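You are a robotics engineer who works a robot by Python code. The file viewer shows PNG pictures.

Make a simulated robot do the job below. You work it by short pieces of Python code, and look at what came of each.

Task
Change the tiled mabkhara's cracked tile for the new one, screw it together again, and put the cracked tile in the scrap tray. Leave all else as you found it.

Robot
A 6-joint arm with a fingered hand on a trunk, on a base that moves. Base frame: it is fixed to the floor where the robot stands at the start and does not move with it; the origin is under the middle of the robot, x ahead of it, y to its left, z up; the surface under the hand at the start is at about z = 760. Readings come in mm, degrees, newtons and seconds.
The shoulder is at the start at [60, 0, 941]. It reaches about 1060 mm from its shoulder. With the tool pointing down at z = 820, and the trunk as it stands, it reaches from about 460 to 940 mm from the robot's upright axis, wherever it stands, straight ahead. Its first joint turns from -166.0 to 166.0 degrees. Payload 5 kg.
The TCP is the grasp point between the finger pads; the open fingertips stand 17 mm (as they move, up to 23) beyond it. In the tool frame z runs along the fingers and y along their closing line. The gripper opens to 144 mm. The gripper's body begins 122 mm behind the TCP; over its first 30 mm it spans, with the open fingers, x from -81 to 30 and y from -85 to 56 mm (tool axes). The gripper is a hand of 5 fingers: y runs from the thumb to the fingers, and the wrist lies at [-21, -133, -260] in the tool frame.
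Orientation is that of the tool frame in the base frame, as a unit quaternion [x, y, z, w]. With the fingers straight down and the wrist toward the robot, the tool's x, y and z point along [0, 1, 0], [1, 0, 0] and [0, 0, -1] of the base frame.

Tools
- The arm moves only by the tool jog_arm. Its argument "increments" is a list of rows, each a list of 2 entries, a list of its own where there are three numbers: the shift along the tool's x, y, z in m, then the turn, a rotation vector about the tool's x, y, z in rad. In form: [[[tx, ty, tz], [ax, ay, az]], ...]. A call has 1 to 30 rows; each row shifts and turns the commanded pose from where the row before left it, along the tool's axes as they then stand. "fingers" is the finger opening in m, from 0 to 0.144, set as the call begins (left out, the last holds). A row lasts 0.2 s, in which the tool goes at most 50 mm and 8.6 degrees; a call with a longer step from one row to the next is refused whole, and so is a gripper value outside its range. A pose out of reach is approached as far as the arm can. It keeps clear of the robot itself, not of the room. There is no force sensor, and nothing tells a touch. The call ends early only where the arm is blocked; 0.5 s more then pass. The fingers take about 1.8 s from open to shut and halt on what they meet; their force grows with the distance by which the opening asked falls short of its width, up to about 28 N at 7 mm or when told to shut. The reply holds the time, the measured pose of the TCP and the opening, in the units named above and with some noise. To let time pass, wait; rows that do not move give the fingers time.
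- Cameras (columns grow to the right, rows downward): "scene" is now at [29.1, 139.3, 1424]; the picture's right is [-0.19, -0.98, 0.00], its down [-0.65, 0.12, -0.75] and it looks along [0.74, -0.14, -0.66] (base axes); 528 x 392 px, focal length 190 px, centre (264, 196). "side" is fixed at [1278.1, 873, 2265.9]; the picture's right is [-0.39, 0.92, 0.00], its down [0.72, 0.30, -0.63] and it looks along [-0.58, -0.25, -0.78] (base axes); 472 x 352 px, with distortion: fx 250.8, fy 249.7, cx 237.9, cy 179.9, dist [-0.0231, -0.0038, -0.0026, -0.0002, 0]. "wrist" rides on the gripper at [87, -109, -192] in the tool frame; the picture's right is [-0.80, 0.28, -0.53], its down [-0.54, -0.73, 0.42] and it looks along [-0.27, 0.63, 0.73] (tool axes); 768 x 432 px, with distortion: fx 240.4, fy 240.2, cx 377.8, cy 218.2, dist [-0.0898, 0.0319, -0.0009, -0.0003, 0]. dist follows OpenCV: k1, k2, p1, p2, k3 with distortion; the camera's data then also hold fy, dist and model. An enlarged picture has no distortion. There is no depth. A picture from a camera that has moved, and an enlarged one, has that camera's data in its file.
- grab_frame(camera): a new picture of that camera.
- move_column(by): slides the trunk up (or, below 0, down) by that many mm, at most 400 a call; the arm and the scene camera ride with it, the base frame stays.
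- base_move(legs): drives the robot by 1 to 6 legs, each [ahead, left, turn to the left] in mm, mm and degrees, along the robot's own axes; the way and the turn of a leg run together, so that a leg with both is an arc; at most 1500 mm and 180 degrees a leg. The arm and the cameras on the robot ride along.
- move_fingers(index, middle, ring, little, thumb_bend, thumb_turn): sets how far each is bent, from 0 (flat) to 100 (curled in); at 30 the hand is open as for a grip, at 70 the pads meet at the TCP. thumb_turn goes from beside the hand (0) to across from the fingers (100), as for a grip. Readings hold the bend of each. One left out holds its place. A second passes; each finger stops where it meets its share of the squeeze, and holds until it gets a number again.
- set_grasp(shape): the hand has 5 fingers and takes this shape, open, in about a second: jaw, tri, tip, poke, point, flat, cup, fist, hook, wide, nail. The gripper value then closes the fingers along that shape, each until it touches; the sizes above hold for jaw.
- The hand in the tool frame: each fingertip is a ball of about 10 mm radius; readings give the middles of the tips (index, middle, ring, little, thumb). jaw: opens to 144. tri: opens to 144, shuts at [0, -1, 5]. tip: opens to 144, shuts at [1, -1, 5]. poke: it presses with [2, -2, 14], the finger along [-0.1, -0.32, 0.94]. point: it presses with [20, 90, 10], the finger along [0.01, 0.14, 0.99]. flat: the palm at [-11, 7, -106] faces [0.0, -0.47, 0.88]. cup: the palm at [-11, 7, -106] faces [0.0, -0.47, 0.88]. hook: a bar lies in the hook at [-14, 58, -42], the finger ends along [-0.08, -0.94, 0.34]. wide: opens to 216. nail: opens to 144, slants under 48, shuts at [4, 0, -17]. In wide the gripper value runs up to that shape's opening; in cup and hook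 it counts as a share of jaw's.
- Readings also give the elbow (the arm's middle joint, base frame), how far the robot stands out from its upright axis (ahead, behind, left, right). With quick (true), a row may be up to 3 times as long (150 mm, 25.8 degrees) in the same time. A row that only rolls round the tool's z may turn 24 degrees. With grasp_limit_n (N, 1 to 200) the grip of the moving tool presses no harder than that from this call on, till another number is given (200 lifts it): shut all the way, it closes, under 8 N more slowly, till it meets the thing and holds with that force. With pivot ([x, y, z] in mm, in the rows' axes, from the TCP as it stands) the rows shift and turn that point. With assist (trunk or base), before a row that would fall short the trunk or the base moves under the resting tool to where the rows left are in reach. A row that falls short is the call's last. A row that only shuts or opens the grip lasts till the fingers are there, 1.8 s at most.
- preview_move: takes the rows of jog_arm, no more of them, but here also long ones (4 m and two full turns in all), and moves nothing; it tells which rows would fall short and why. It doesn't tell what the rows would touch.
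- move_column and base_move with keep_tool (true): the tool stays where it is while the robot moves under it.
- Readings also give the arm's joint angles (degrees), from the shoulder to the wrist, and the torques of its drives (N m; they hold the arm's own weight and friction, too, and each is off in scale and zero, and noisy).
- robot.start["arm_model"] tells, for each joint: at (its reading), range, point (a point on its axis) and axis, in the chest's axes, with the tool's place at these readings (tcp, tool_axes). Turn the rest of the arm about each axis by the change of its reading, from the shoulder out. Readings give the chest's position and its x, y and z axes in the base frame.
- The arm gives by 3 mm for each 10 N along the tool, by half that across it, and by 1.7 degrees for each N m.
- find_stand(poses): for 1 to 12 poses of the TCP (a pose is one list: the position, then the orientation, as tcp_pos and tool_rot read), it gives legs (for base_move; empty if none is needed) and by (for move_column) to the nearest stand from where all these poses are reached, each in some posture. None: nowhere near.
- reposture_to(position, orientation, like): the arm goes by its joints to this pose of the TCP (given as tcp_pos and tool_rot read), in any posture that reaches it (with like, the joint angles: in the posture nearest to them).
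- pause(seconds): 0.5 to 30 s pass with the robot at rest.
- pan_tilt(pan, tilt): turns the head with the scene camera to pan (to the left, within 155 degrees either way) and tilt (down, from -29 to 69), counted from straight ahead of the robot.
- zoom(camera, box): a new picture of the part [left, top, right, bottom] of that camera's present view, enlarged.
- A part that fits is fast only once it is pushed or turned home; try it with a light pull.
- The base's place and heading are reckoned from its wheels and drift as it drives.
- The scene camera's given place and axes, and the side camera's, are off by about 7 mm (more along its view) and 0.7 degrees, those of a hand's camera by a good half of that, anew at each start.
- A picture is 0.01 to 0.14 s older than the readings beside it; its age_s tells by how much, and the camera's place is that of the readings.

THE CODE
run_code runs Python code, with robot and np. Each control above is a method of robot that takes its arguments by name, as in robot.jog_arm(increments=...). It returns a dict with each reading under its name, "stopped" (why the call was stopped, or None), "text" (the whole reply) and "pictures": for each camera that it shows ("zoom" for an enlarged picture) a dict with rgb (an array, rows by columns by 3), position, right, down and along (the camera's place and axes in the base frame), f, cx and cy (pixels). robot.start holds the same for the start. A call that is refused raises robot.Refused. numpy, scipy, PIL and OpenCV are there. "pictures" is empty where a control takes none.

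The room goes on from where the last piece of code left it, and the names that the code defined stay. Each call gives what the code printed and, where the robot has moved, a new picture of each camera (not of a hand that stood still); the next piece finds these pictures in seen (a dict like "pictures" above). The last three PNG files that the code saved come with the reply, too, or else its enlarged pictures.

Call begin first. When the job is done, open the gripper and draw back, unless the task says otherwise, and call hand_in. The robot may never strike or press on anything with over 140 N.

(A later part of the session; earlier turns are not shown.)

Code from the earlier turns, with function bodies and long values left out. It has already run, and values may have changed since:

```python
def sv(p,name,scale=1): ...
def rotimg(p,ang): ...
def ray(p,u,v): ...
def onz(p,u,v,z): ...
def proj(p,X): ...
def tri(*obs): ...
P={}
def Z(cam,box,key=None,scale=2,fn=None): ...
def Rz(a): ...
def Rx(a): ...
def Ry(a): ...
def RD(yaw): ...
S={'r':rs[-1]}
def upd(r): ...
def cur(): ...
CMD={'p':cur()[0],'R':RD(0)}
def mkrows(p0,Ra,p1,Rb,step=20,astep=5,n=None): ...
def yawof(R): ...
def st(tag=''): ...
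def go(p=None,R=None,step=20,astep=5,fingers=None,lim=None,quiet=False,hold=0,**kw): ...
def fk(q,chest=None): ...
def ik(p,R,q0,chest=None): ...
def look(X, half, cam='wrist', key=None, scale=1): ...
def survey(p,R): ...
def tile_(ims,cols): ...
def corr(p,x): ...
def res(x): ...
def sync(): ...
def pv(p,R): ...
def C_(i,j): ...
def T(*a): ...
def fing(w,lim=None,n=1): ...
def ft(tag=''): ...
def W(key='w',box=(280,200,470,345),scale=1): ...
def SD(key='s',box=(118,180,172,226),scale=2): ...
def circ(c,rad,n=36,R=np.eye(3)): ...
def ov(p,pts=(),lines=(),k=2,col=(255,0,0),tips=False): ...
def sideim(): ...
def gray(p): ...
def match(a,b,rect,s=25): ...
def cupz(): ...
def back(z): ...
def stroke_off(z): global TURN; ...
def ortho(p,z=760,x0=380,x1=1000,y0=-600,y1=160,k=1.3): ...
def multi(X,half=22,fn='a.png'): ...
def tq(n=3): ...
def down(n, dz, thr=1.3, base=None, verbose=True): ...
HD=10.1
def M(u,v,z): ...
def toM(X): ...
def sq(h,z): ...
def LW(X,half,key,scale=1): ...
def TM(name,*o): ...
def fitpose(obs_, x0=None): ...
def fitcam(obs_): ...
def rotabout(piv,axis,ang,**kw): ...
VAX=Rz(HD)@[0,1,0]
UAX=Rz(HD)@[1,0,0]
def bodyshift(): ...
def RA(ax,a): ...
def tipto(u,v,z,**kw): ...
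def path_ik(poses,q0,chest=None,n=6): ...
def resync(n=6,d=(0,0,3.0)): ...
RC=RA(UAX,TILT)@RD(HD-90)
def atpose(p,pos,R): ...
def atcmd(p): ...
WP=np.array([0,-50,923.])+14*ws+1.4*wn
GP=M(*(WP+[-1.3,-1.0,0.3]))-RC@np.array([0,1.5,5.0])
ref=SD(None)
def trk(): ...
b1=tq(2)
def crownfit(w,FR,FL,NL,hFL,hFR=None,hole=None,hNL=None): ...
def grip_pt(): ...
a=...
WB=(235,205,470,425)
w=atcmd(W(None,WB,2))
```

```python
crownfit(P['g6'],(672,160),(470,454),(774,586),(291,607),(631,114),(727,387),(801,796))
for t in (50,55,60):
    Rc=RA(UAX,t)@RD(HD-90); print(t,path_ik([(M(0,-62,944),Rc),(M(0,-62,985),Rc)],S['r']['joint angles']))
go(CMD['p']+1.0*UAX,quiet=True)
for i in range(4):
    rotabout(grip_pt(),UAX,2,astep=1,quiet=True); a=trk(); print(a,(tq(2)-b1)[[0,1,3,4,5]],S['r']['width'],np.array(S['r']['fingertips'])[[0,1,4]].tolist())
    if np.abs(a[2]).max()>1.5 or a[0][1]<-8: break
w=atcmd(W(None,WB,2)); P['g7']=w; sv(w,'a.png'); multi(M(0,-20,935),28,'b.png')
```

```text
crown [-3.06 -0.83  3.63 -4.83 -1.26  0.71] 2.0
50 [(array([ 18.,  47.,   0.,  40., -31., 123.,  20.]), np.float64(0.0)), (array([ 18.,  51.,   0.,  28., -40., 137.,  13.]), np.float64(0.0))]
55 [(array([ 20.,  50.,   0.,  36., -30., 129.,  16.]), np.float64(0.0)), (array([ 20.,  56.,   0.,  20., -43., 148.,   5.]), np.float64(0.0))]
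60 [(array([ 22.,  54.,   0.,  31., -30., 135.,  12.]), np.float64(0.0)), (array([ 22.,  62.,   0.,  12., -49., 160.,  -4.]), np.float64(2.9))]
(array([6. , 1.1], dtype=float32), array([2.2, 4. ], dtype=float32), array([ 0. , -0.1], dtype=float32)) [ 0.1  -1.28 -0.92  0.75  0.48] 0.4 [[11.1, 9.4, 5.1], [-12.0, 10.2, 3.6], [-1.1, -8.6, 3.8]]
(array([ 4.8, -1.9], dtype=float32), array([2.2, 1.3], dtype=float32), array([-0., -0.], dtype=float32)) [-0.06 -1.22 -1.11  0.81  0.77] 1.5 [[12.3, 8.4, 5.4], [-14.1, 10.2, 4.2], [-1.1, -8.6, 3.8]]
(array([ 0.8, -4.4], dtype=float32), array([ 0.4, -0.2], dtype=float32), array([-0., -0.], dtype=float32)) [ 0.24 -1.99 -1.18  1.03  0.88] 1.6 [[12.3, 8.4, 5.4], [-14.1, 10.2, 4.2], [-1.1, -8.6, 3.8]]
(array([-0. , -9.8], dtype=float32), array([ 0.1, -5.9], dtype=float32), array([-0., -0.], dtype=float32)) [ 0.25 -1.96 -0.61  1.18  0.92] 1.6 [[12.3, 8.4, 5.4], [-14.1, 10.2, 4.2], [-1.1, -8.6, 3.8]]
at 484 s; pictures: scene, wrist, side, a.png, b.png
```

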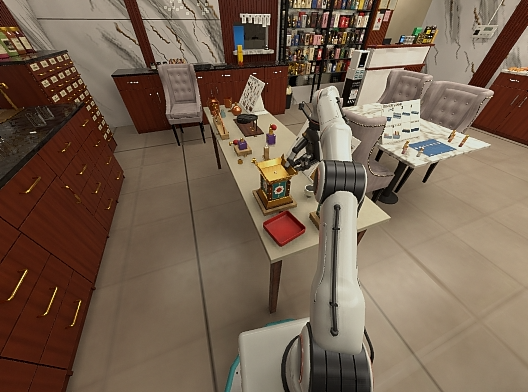

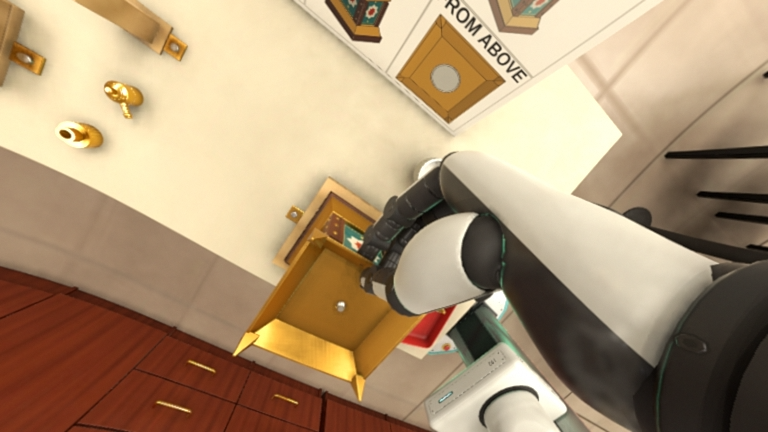

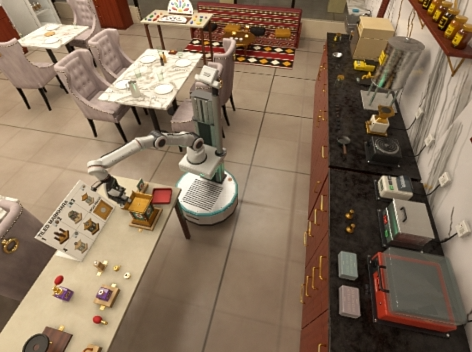

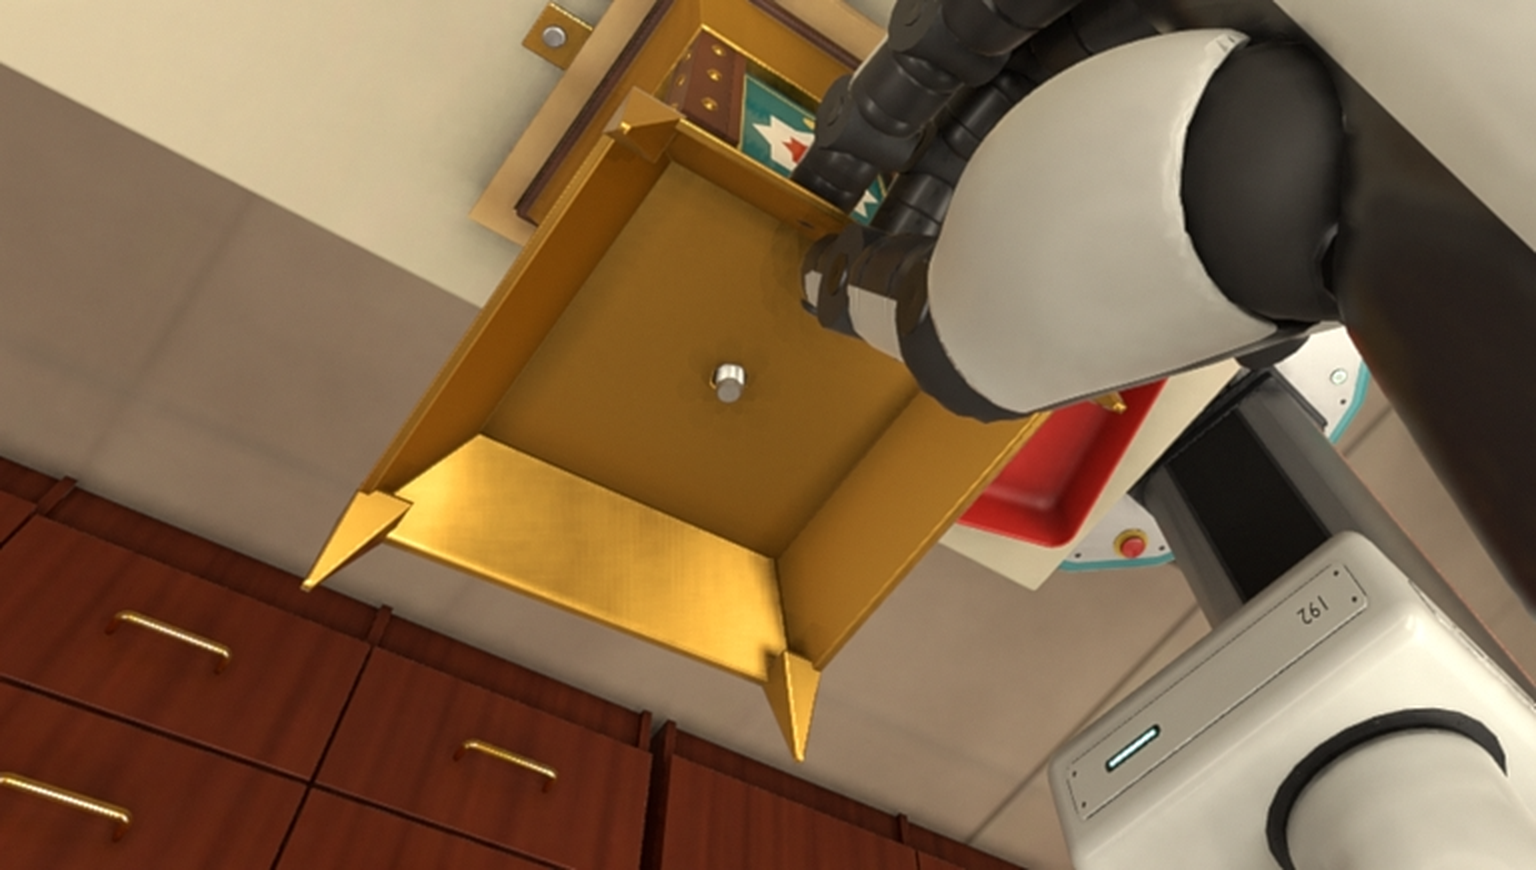

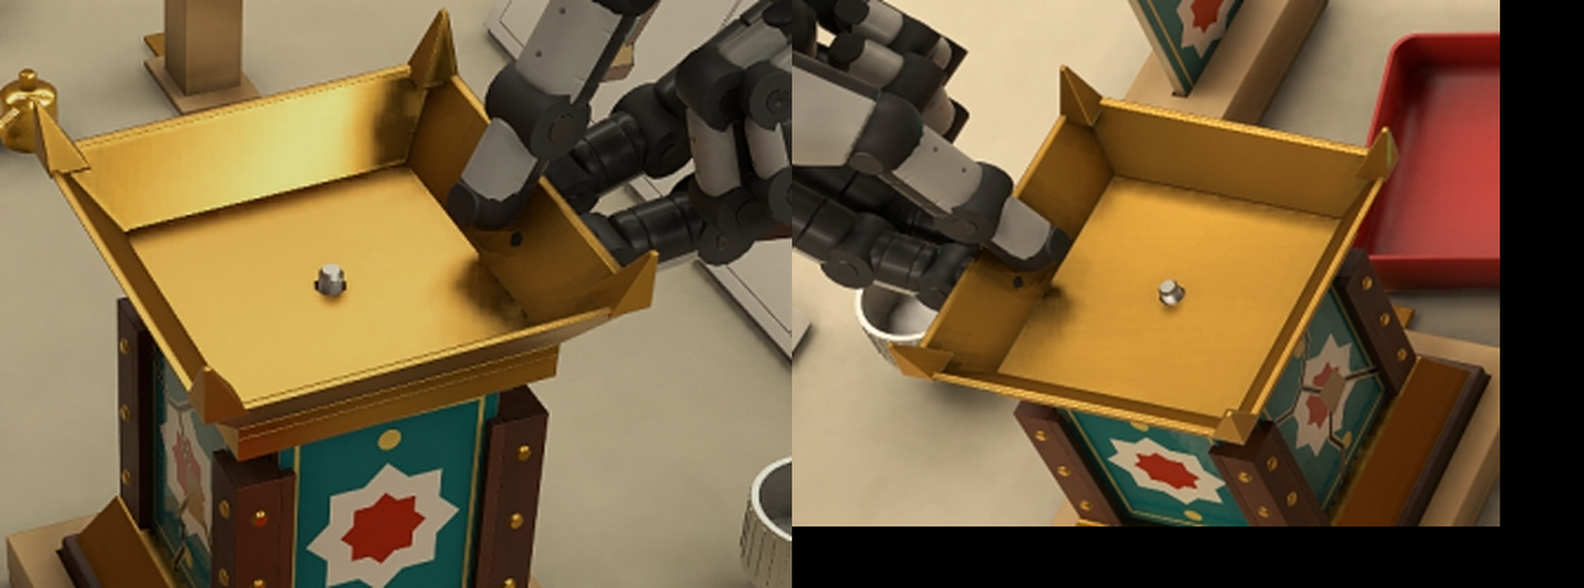

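```python
crownfit(P['g7'],(673,160),(482,434),(776,559),(307,587),(626,127),(728,378),(799,757))
rotabout(grip_pt(),UAX,1,astep=1,quiet=True)
for i in range(6):
    go(CMD['p']+[0,0,2.5],step=1.3,quiet=True); a=trk(); print(a,(tq(2)-b1)[[0,1,3,4,5]],S['r']['width'])
    if np.abs(a[2]).max()>1.0: break
ft()
w=atcmd(W(None,WB,2)); P['g8']=w; sv(w,'a.png'); multi(M(0,-20,935),28,'b.png')
```

```text
crown [-2.17  0.06  7.09 -0.8  -2.56  0.89] 1.2
(array([ -3.7, -13.4], dtype=float32), array([ -2.8, -10.2], dtype=float32), array([-0., -0.], dtype=float32)) [ 0.44 -2.03 -0.79  1.25  1.05] 1.4
(array([ -4.8, -17.2], dtype=float32), array([ -3.9, -15.3], dtype=float32), array([-0. , -0.1], dtype=float32)) [ 0.11 -1.55 -0.72  1.14  1.04] 1.4
(array([ -7.7, -20.9], dtype=float32), array([ -7.2, -19.2], dtype=float32), array([-0. , -0.1], dtype=float32)) [ 0.48 -2.36 -0.16  1.29  1.04] 1.4
(array([-10.9, -22.7], dtype=float32), array([ -9.8, -21. ], dtype=float32), array([-0. , -0.1], dtype=float32)) [ 0.   -2.35 -0.75  1.23  1.09] 1.4
(array([-13.6, -26.7], dtype=float32), array([  8.7, -30. ]), array([-0. , -0.1], dtype=float32)) [ 0.15 -1.98 -0.59  1.25  1.05] 1.4
(array([-12.9, -30. ]), array([-11.3, -29.3], dtype=float32), array([-0. , -0.1], dtype=float32)) [ 0.35 -2.32 -0.61  1.27  1.06] 1.4
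 w 1.4 bend [70.0, 70.0, 100.0, 100.0, 71.0, 100.0] tips [[12.0, 9.7, 5.1], [-12.6, 10.2, 4.7], [-36.3, -7.2, -93.3], [-52.9, -7.9, -99.8], [-1.1, -8.6, 3.8]]
at 493 s; pictures: scene, wrist, side, a.png, b.png
```

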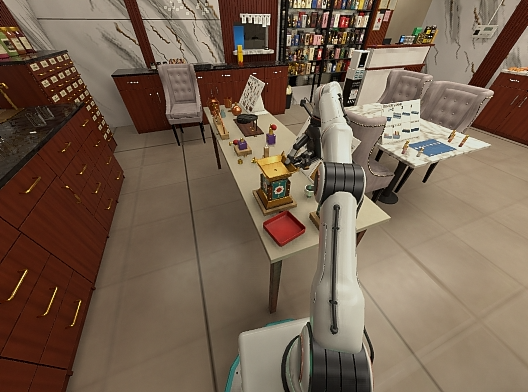

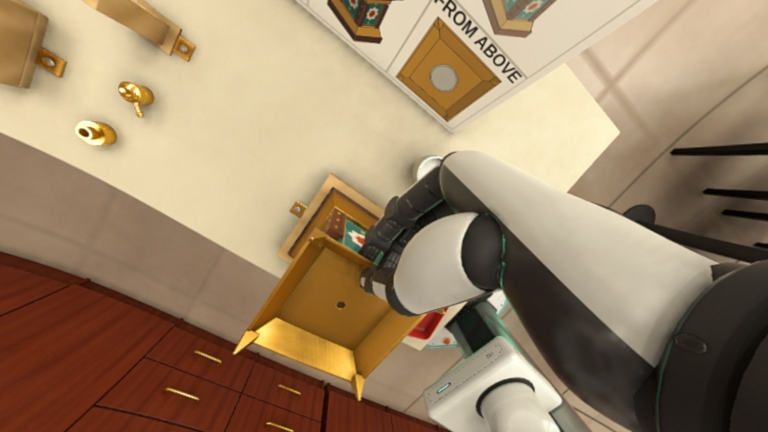

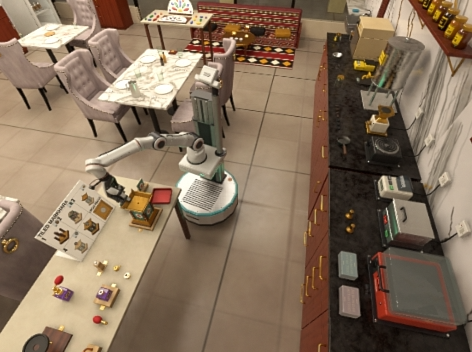

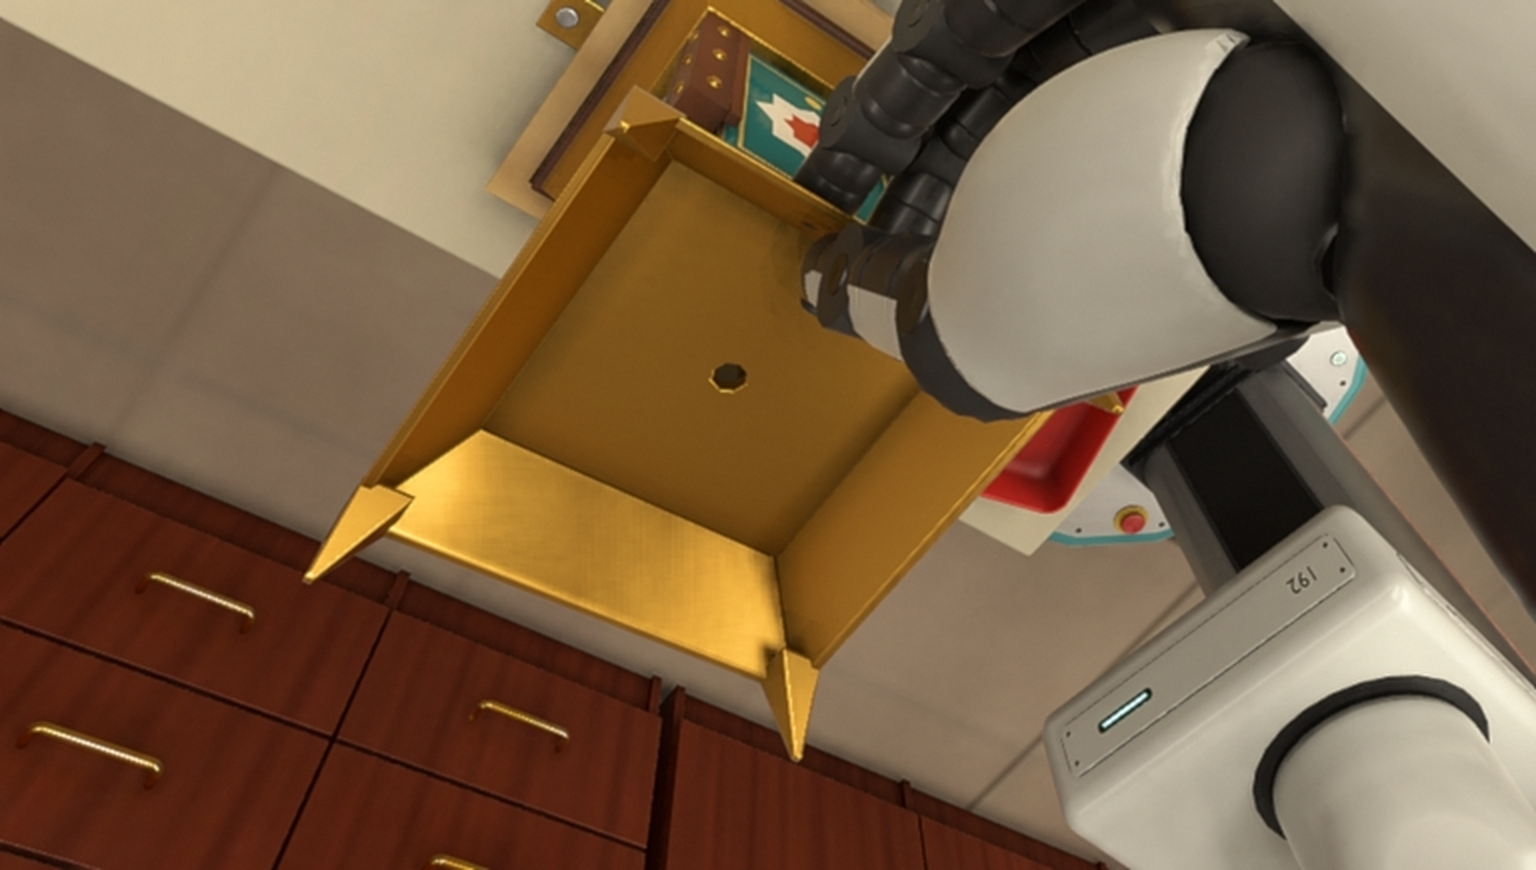

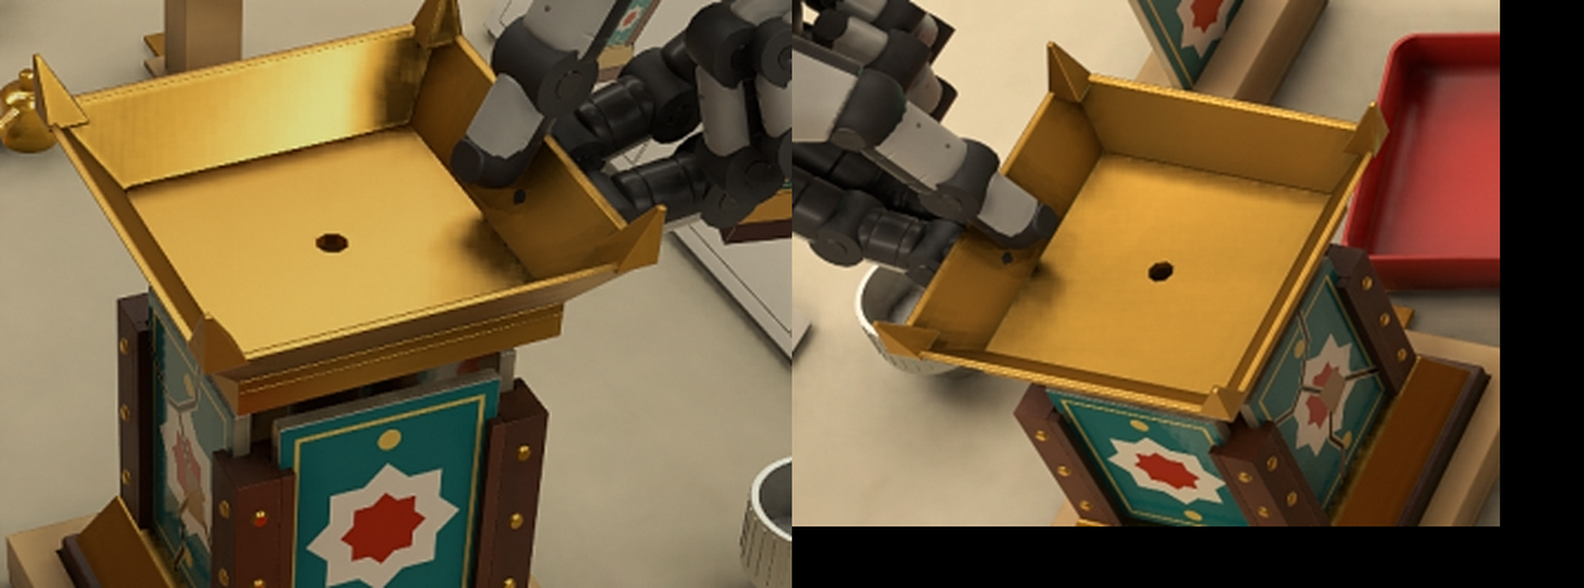

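```python
x=crownfit(P['g8'],(674,160),(484,430),(776,557),(309,581),(626,127),(728,377),(797,759))
CROWN_OFF=(CMD['p'].copy(),CMD['R'].copy(),x.copy())
go(CMD['p']+[0,0,28],step=4); ft()
cc=M(x[0],x[1],923+x[2]+28); print('crown centre',cc, 'tcp-cc',CMD['p']-cc)
for dz in (0,80,140):
  for dyaw in (0,-20,-35):
    Rr=Rz(dyaw)@CMD['R']; off=Rz(dyaw)@(CMD['p']-cc)
    print(dz,dyaw,path_ik([(CMD['p'],CMD['R']),(np.r_[590,-355,cc[2]]+off,Rr),(np.r_[590,-355,776]+off,Rr)],S['r']['joint angles'],chest=np.array([0,0,941.+dz])))
multi(M(0,-20,945),32,'b.png')
```

```text
crown [-2.4   0.25 22.8  -0.3  -1.95  0.73] 1.4
 t 494.8 p [ 719.7 -106.4  987.6] yaw -80.2 dP [ 1.11 -1.12  0.87] dR [-0.11  0.04 -0.25] w 1.8 tq [0.0, -38.15, -0.29, -14.99, 0.9, 0.92, 0.02] stop None
 w 1.8 bend [70.0, 70.0, 100.0, 100.0, 71.0, 100.0] tips [[12.0, 9.7, 5.1], [-12.6, 10.2, 4.7], [-36.3, -7.2, -93.3], [-52.9, -7.9, -99.8], [-1.1, -8.6, 3.8]]
crown centre [705.59 -44.28 973.8 ] tcp-cc [ 13.   -61.    12.93]
0 0 [(array([ 19.,  54.,   0.,  23., -42., 143.,   9.]), np.float64(0.0)), (array([  45.,   61.,    0.,   12., -106.,  208.,  -77.]), np.float64(46.6)), (array([  45.,   75.,    0.,   12., -123.,  228.,  -95.]), np.float64(5.3))]
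0 -20 [(array([ 19.,  54.,   0.,  23., -42., 143.,   9.]), np.float64(0.0)), (array([  48.,   60.,    0.,   12., -100.,  204.,  -56.]), np.float64(10.9)), (array([ 48.,  95.,   0., -26., -82., 186., -38.]), np.float64(0.0))]
0 -35 [(array([ 19.,  54.,   0.,  23., -42., 143.,   9.]), np.float64(0.0)), (array([ 50.,  43.,   0.,  42., -31., 127.,  22.]), np.float64(0.0)), (array([ 50.,  45.,   0.,  66., -13.,  90.,  34.]), np.float64(0.0))]
80 0 [(array([ 19.,  47.,   0.,  45., -26., 116.,  22.]), np.float64(0.0)), (array([ 45.,  66.,   0.,  12., -47., 144., -19.]), np.float64(25.2)), (array([ 45.,  79.,   0.,  16., -33., 120.,  -6.]), np.float64(0.0))]
80 -20 [(array([ 19.,  47.,   0.,  45., -26., 116.,  22.]), np.float64(0.0)), (array([ 48.,  54.,   0.,  34., -33., 127.,   8.]), np.float64(0.0)), (array([ 48.,  59.,   0.,  53., -16.,  93.,  21.]), np.float64(0.0))]
80 -35 [(array([ 19.,  47.,   0.,  45., -26., 116.,  22.]), np.float64(0.0)), (array([ 50.,  41.,   0.,  56., -21., 109.,  29.]), np.float64(0.0)), (array([50., 50.,  0., 69., -8., 81., 36.]), np.float64(0.0))]
140 0 [(array([ 19.,  48.,   0.,  53., -20., 105.,  26.]), np.float64(0.0)), (array([ 45.,  71.,   0.,  12., -43., 138., -15.]), np.float64(13.4)), (array([ 45.,  88.,   0.,   7., -32., 120.,  -6.]), np.float64(0.0))]
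140 -20 [(array([ 19.,  48.,   0.,  53., -20., 105.,  26.]), np.float64(0.0)), (array([ 48.,  53.,   0.,  44., -25., 113.,  14.]), np.float64(0.0)), (array([ 48.,  63.,   0.,  53., -13.,  87.,  22.]), np.float64(0.0))]
140 -35 [(array([ 19.,  48.,   0.,  53., -20., 105.,  26.]), np.float64(0.0)), (array([ 50.,  42.,   0.,  62., -17.,  99.,  32.]), np.float64(0.0)), (array([50., 55.,  0., 69., -6., 74., 37.]), np.float64(0.0))]
at 495 s; pictures: scene, wrist, side, b.png
```

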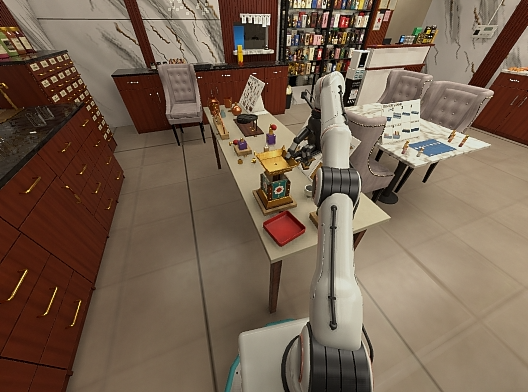

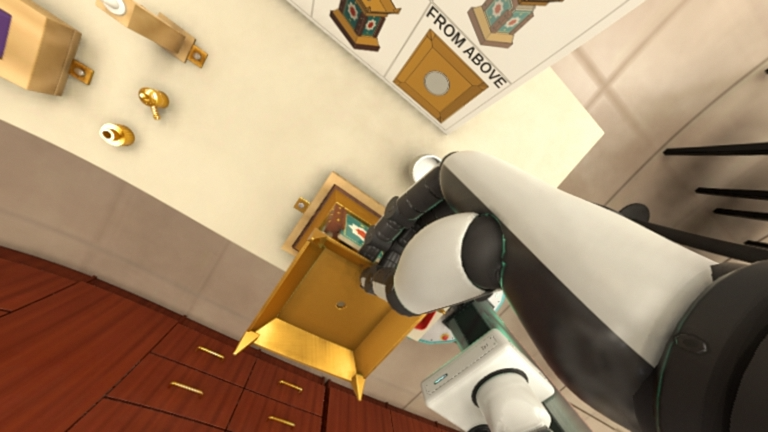

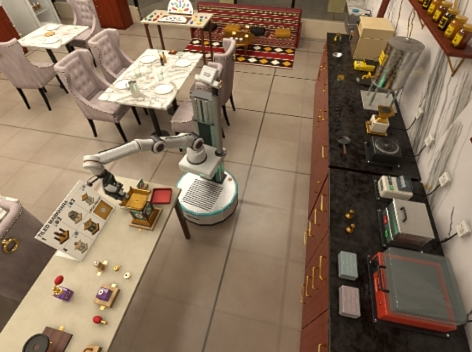

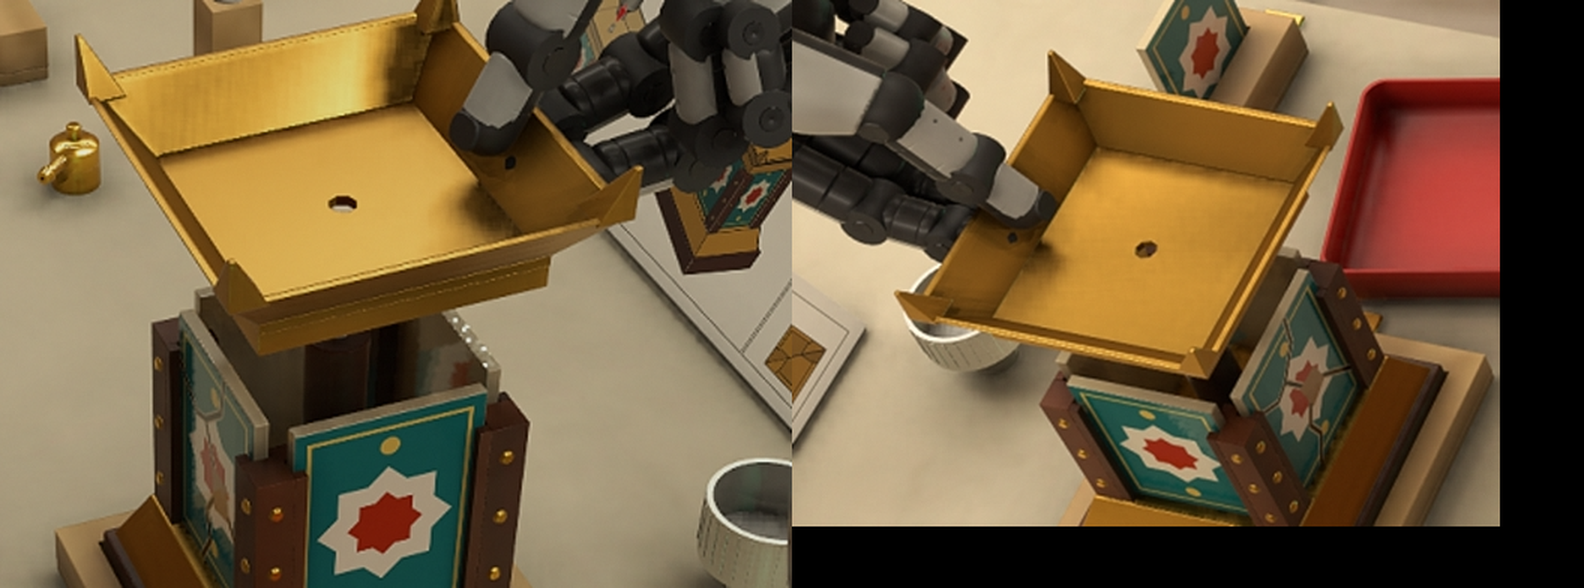

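```python
Rh=CMD['R'].copy(); off0=CMD['p']-cc
def crown_to(c,dyaw,**kw): go(np.array(c,float)+Rz(dyaw)@off0,Rz(dyaw)@Rh,**kw)
CRP=np.array([583.,-365.])
crown_to([620,-150,cc[2]],-18,step=8,astep=1.5); 
crown_to([*CRP,cc[2]-20],-35,step=10,astep=1.5); ft()
crown_to([*CRP,800],-35,step=8); ft()
w=atcmd(W(None,WB,2)); P['g9']=w; sv(w,'a.png'); multi([*CRP,800],34,'b.png')
```

```text
t 499.0 p [ 614.4 -212.2  986.6] yaw -98.4 dP [ 0.88 -0.17 -0.13] dR [ 0.    0.02 -0.52] w 0.9 tq [0.51, -31.7, -0.28, -15.74, 0.93, 0.72, 0.02] stop None
 t 504.5 p [ 558.5 -423.2  966.9] yaw -115.3 dP [-0.16 -0.77  0.17] dR [ 0.01 -0.1  -0.46] w 0.9 tq [0.56, -36.26, -0.27, -15.92, 1.09, 0.74, 0.06] stop None
 w 0.9 bend [70.0, 70.0, 100.0, 100.0, 71.0, 100.0] tips [[12.0, 9.7, 5.1], [-12.6, 10.2, 4.7], [-36.3, -7.2, -93.3], [-52.9, -7.9, -99.8], [-1.1, -8.6, 3.8]]
 t 509.0 p [ 555.8 -423.1  812.6] yaw -115.5 dP [-2.86 -0.67 -0.33] dR [ 0.2   0.07 -0.38] w 0.9 tq [-0.07, -36.95, -0.58, -15.9, 0.91, 0.7, 0.06] stop None
 w 0.9 bend [70.0, 70.0, 100.0, 100.0, 71.0, 100.0] tips [[12.0, 9.7, 5.1], [-12.6, 10.2, 4.7], [-36.3, -7.2, -93.3], [-52.9, -7.9, -99.8], [-1.1, -8.6, 3.8]]
at 509 s; pictures: scene, wrist, side, a.png, b.png
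```

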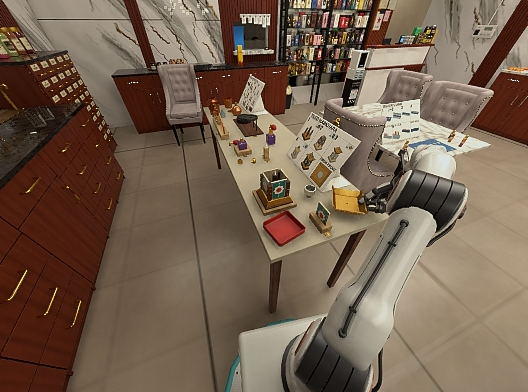

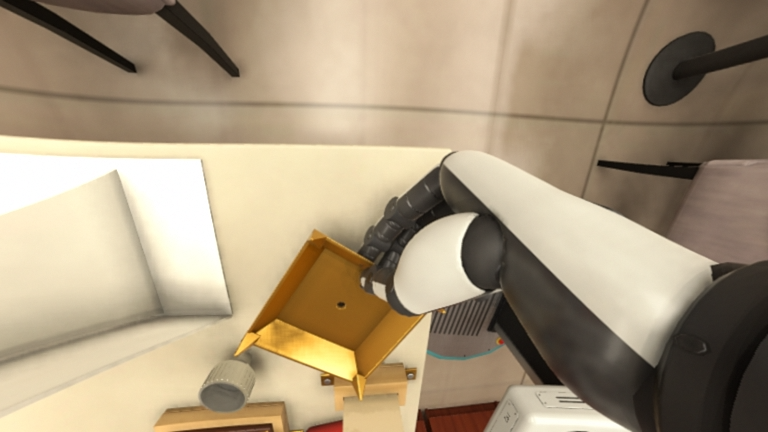

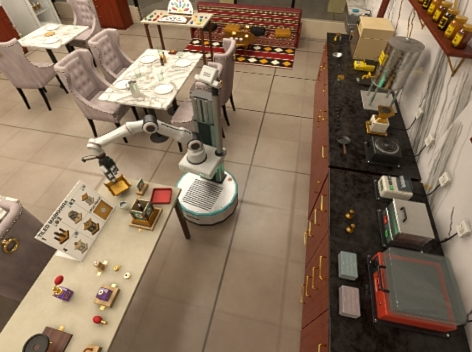

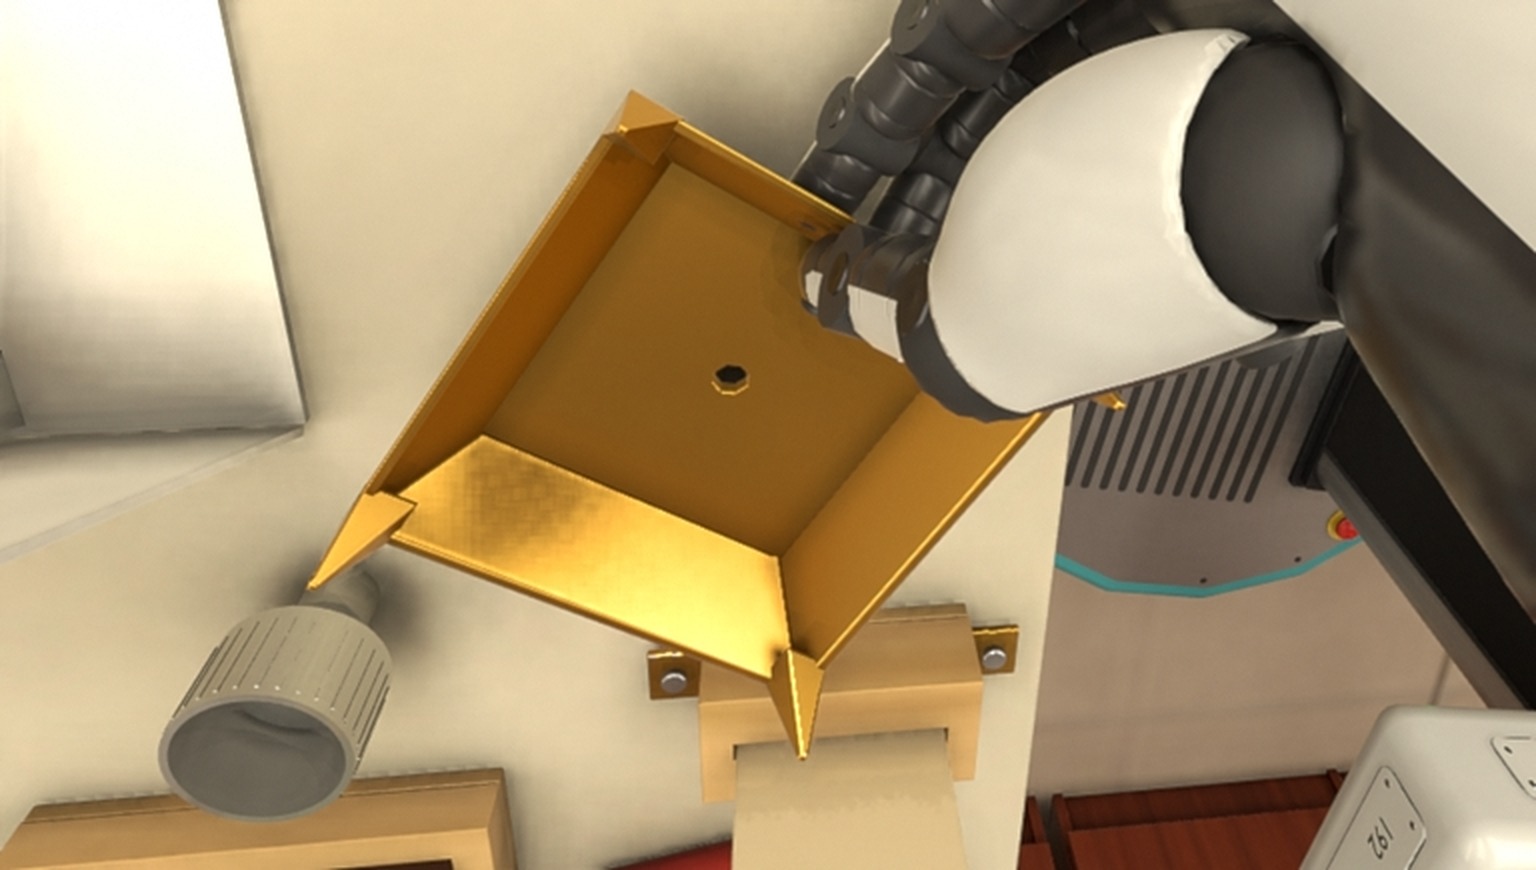

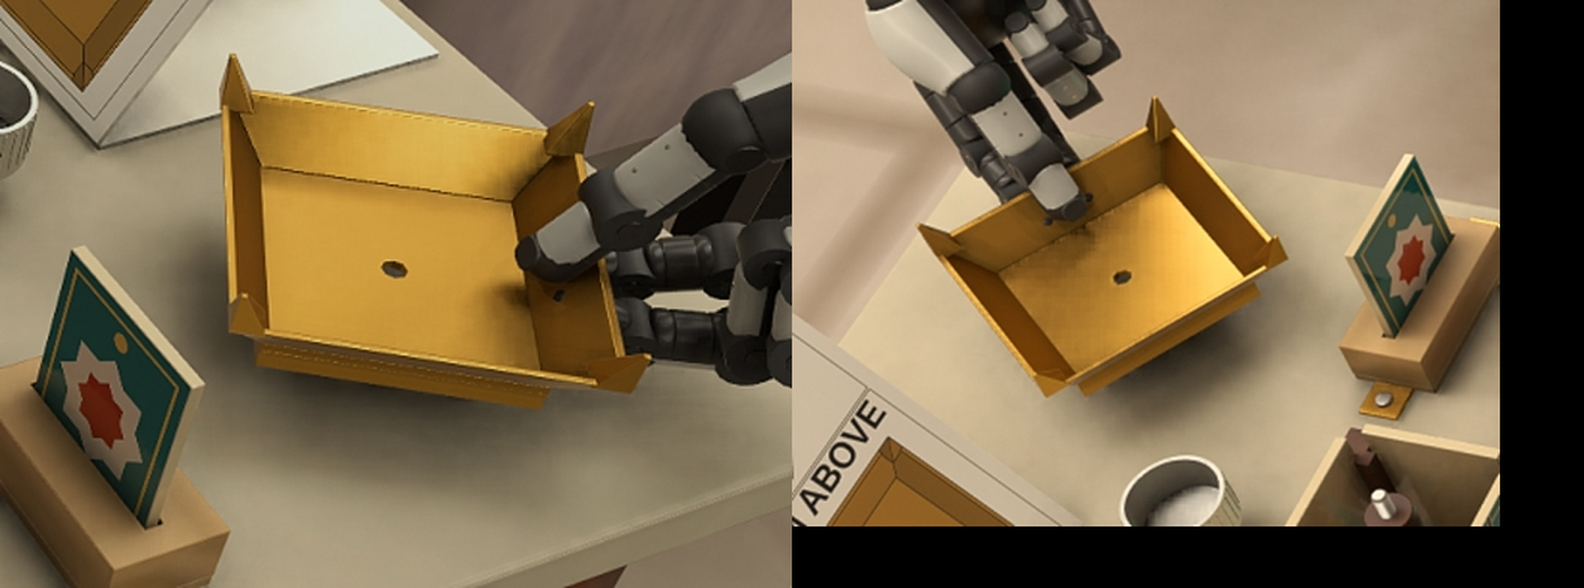

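```python
U2=Rz(-35)@UAX; V2=Rz(-35)@VAX
rotabout(grip_pt(),V2,1.5,astep=1,quiet=True)
go(CMD['p']-[0,0,15],step=4); b0=tq(3)
down(10,1.5,thr=1.0,base=b0); ft()
w=atcmd(W(None,WB,2)); P['g10']=w; sv(w,'a.png'); multi([*CRP,785],34,'b.png')
```

```text
t 510.9 p [ 559.3 -422.8  797.9] yaw -117.1 dP [ 0.56 -0.34 -0.03] dR [ 0.2  -0.06 -0.23] w 0.6 tq [0.1, -37.52, -0.51, -15.51, 1.07, 0.75, 0.07] stop None
cmd 796.4 [ 558.  -423.7  796.3] dq [ 0.18  0.32 -0.36 -0.04  0.04] 0.6
cmd 794.9 [ 559.4 -424.2  794.5] dq [ 0.07 -0.04 -0.42  0.01  0.05] 0.6
cmd 793.4 [ 558.1 -423.9  793.4] dq [-0.15 -0.09 -0.12  0.01 -0.05] 0.6
cmd 791.9 [ 557.9 -423.   790.9] dq [ 0.22 -0.24  0.04  0.   -0.03] 0.6
cmd 790.4 [ 557.6 -422.4  791.9] dq [-0.1   0.38 -0.09  0.02 -0.04] 0.6
cmd 788.9 [ 556.3 -423.7  789.9] dq [-1.05  2.84  0.94 -0.18 -0.2 ] 0.6
contact
 w 0.6 bend [70.0, 70.0, 100.0, 100.0, 71.0, 100.0] tips [[12.0, 9.7, 5.1], [-11.9, 9.4, 3.5], [-36.3, -7.2, -93.3], [-52.9, -7.9, -99.8], [0.1, -9.6, 4.2]]
at 518 s; pictures: scene, wrist, side, a.png, b.png
```

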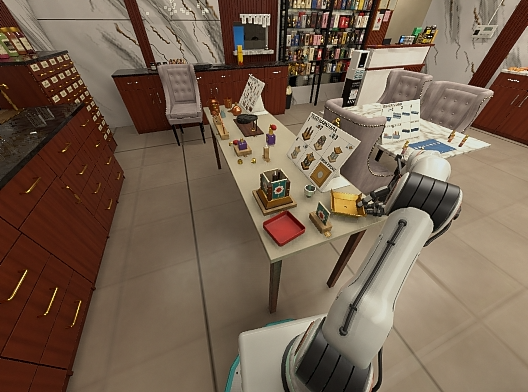

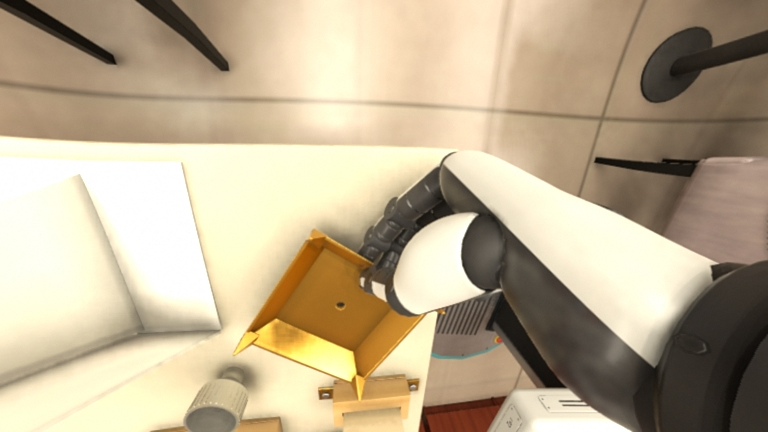

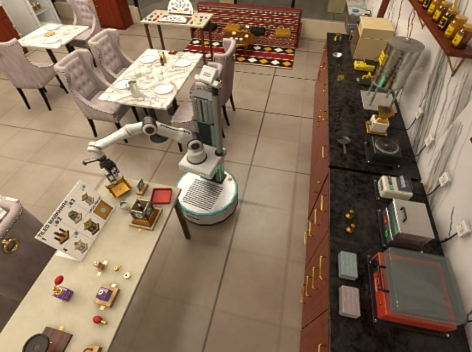

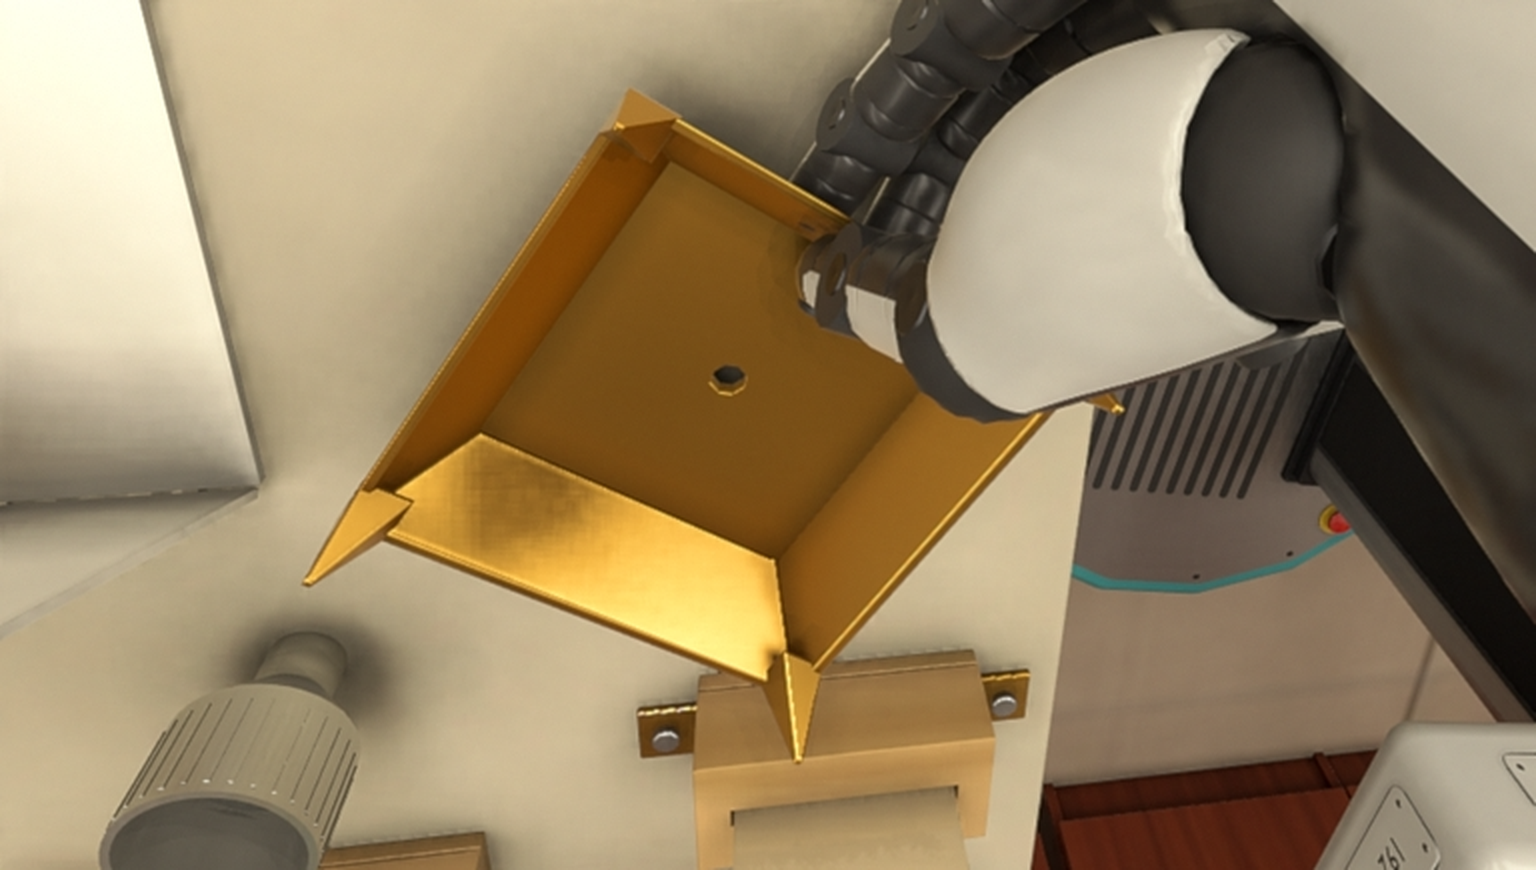

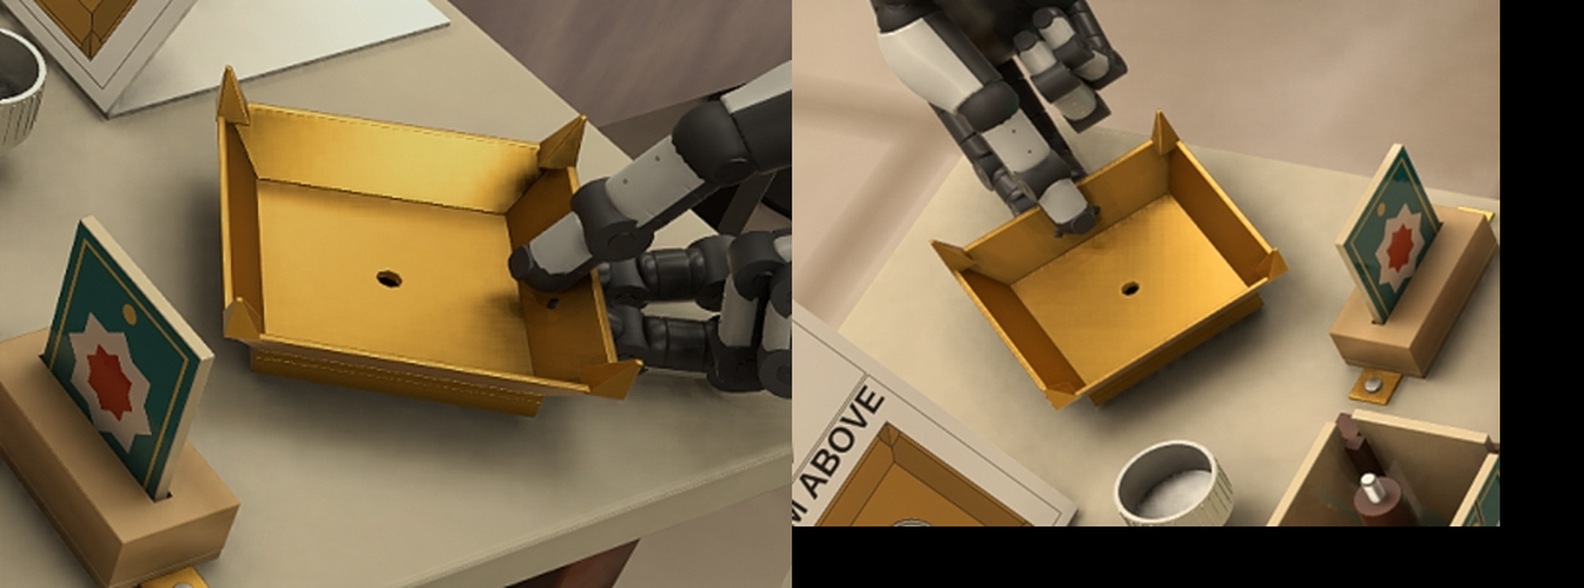

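```python
CROWN_DOWN=(CMD['p'].copy(),CMD['R'].copy())
go(CMD['p']+[0,0,0.7],quiet=True)
rotabout(grip_pt(),U2,-12,astep=1.5); print(tq(2)-b0)
fing(10); fing(22); ft(); print(tq(2)-b0)
CROWN_REL=(CMD['p'].copy(),CMD['R'].copy())
w=atcmd(W(None,WB,2)); P['g11']=w; sv(w,'a.png')
go(CMD['p']-45*CMD['R'][:,2],step=6)
multi([*CRP,785],34,'b.png')
go(CMD['p']+[0,0,130],step=15)
```

```text
t 520.6 p [ 556.3 -422.9  790.3] yaw -116.7 dP [-2.75 -1.1   0.22] dR [-0.03 -0.12 -0.39] w 1.1 tq [0.71, -34.79, -0.18, -15.73, -0.01, 0.1, 0.04] stop None
[ 0.56  2.14  0.22 -0.53 -1.02 -0.84  0.  ]
 w 21.7 bend [64.0, 65.0, 95.0, 96.0, 64.0, 100.0] tips [[12.3, 20.8, 5.9], [-12.4, 19.8, 5.4], [-35.3, -10.0, -79.3], [-51.5, -12.5, -88.3], [0.7, -22.6, 4.6]]
[ 0.41  4.14  0.13  0.78 -1.37 -1.02  0.03]
 t 525.8 p [ 545.7 -450.3  824. ] yaw -116.6 dP [-1.83 -1.96 -0.54] dR [ 0.07 -0.18 -0.28] w 22.1 tq [-0.01, -34.47, -0.61, -15.56, -0.05, 0.06, 0.09] stop None
 t 528.1 p [ 545.9 -449.8  952.6] yaw -116.7 dP [-1.63 -1.46 -1.94] dR [ 0.09 -0.08 -0.24] w 22.1 tq [0.62, -34.76, -0.29, -15.83, -0.04, 0.07, 0.1] stop None
at 528 s; pictures: scene, wrist, side, a.png, b.png
```

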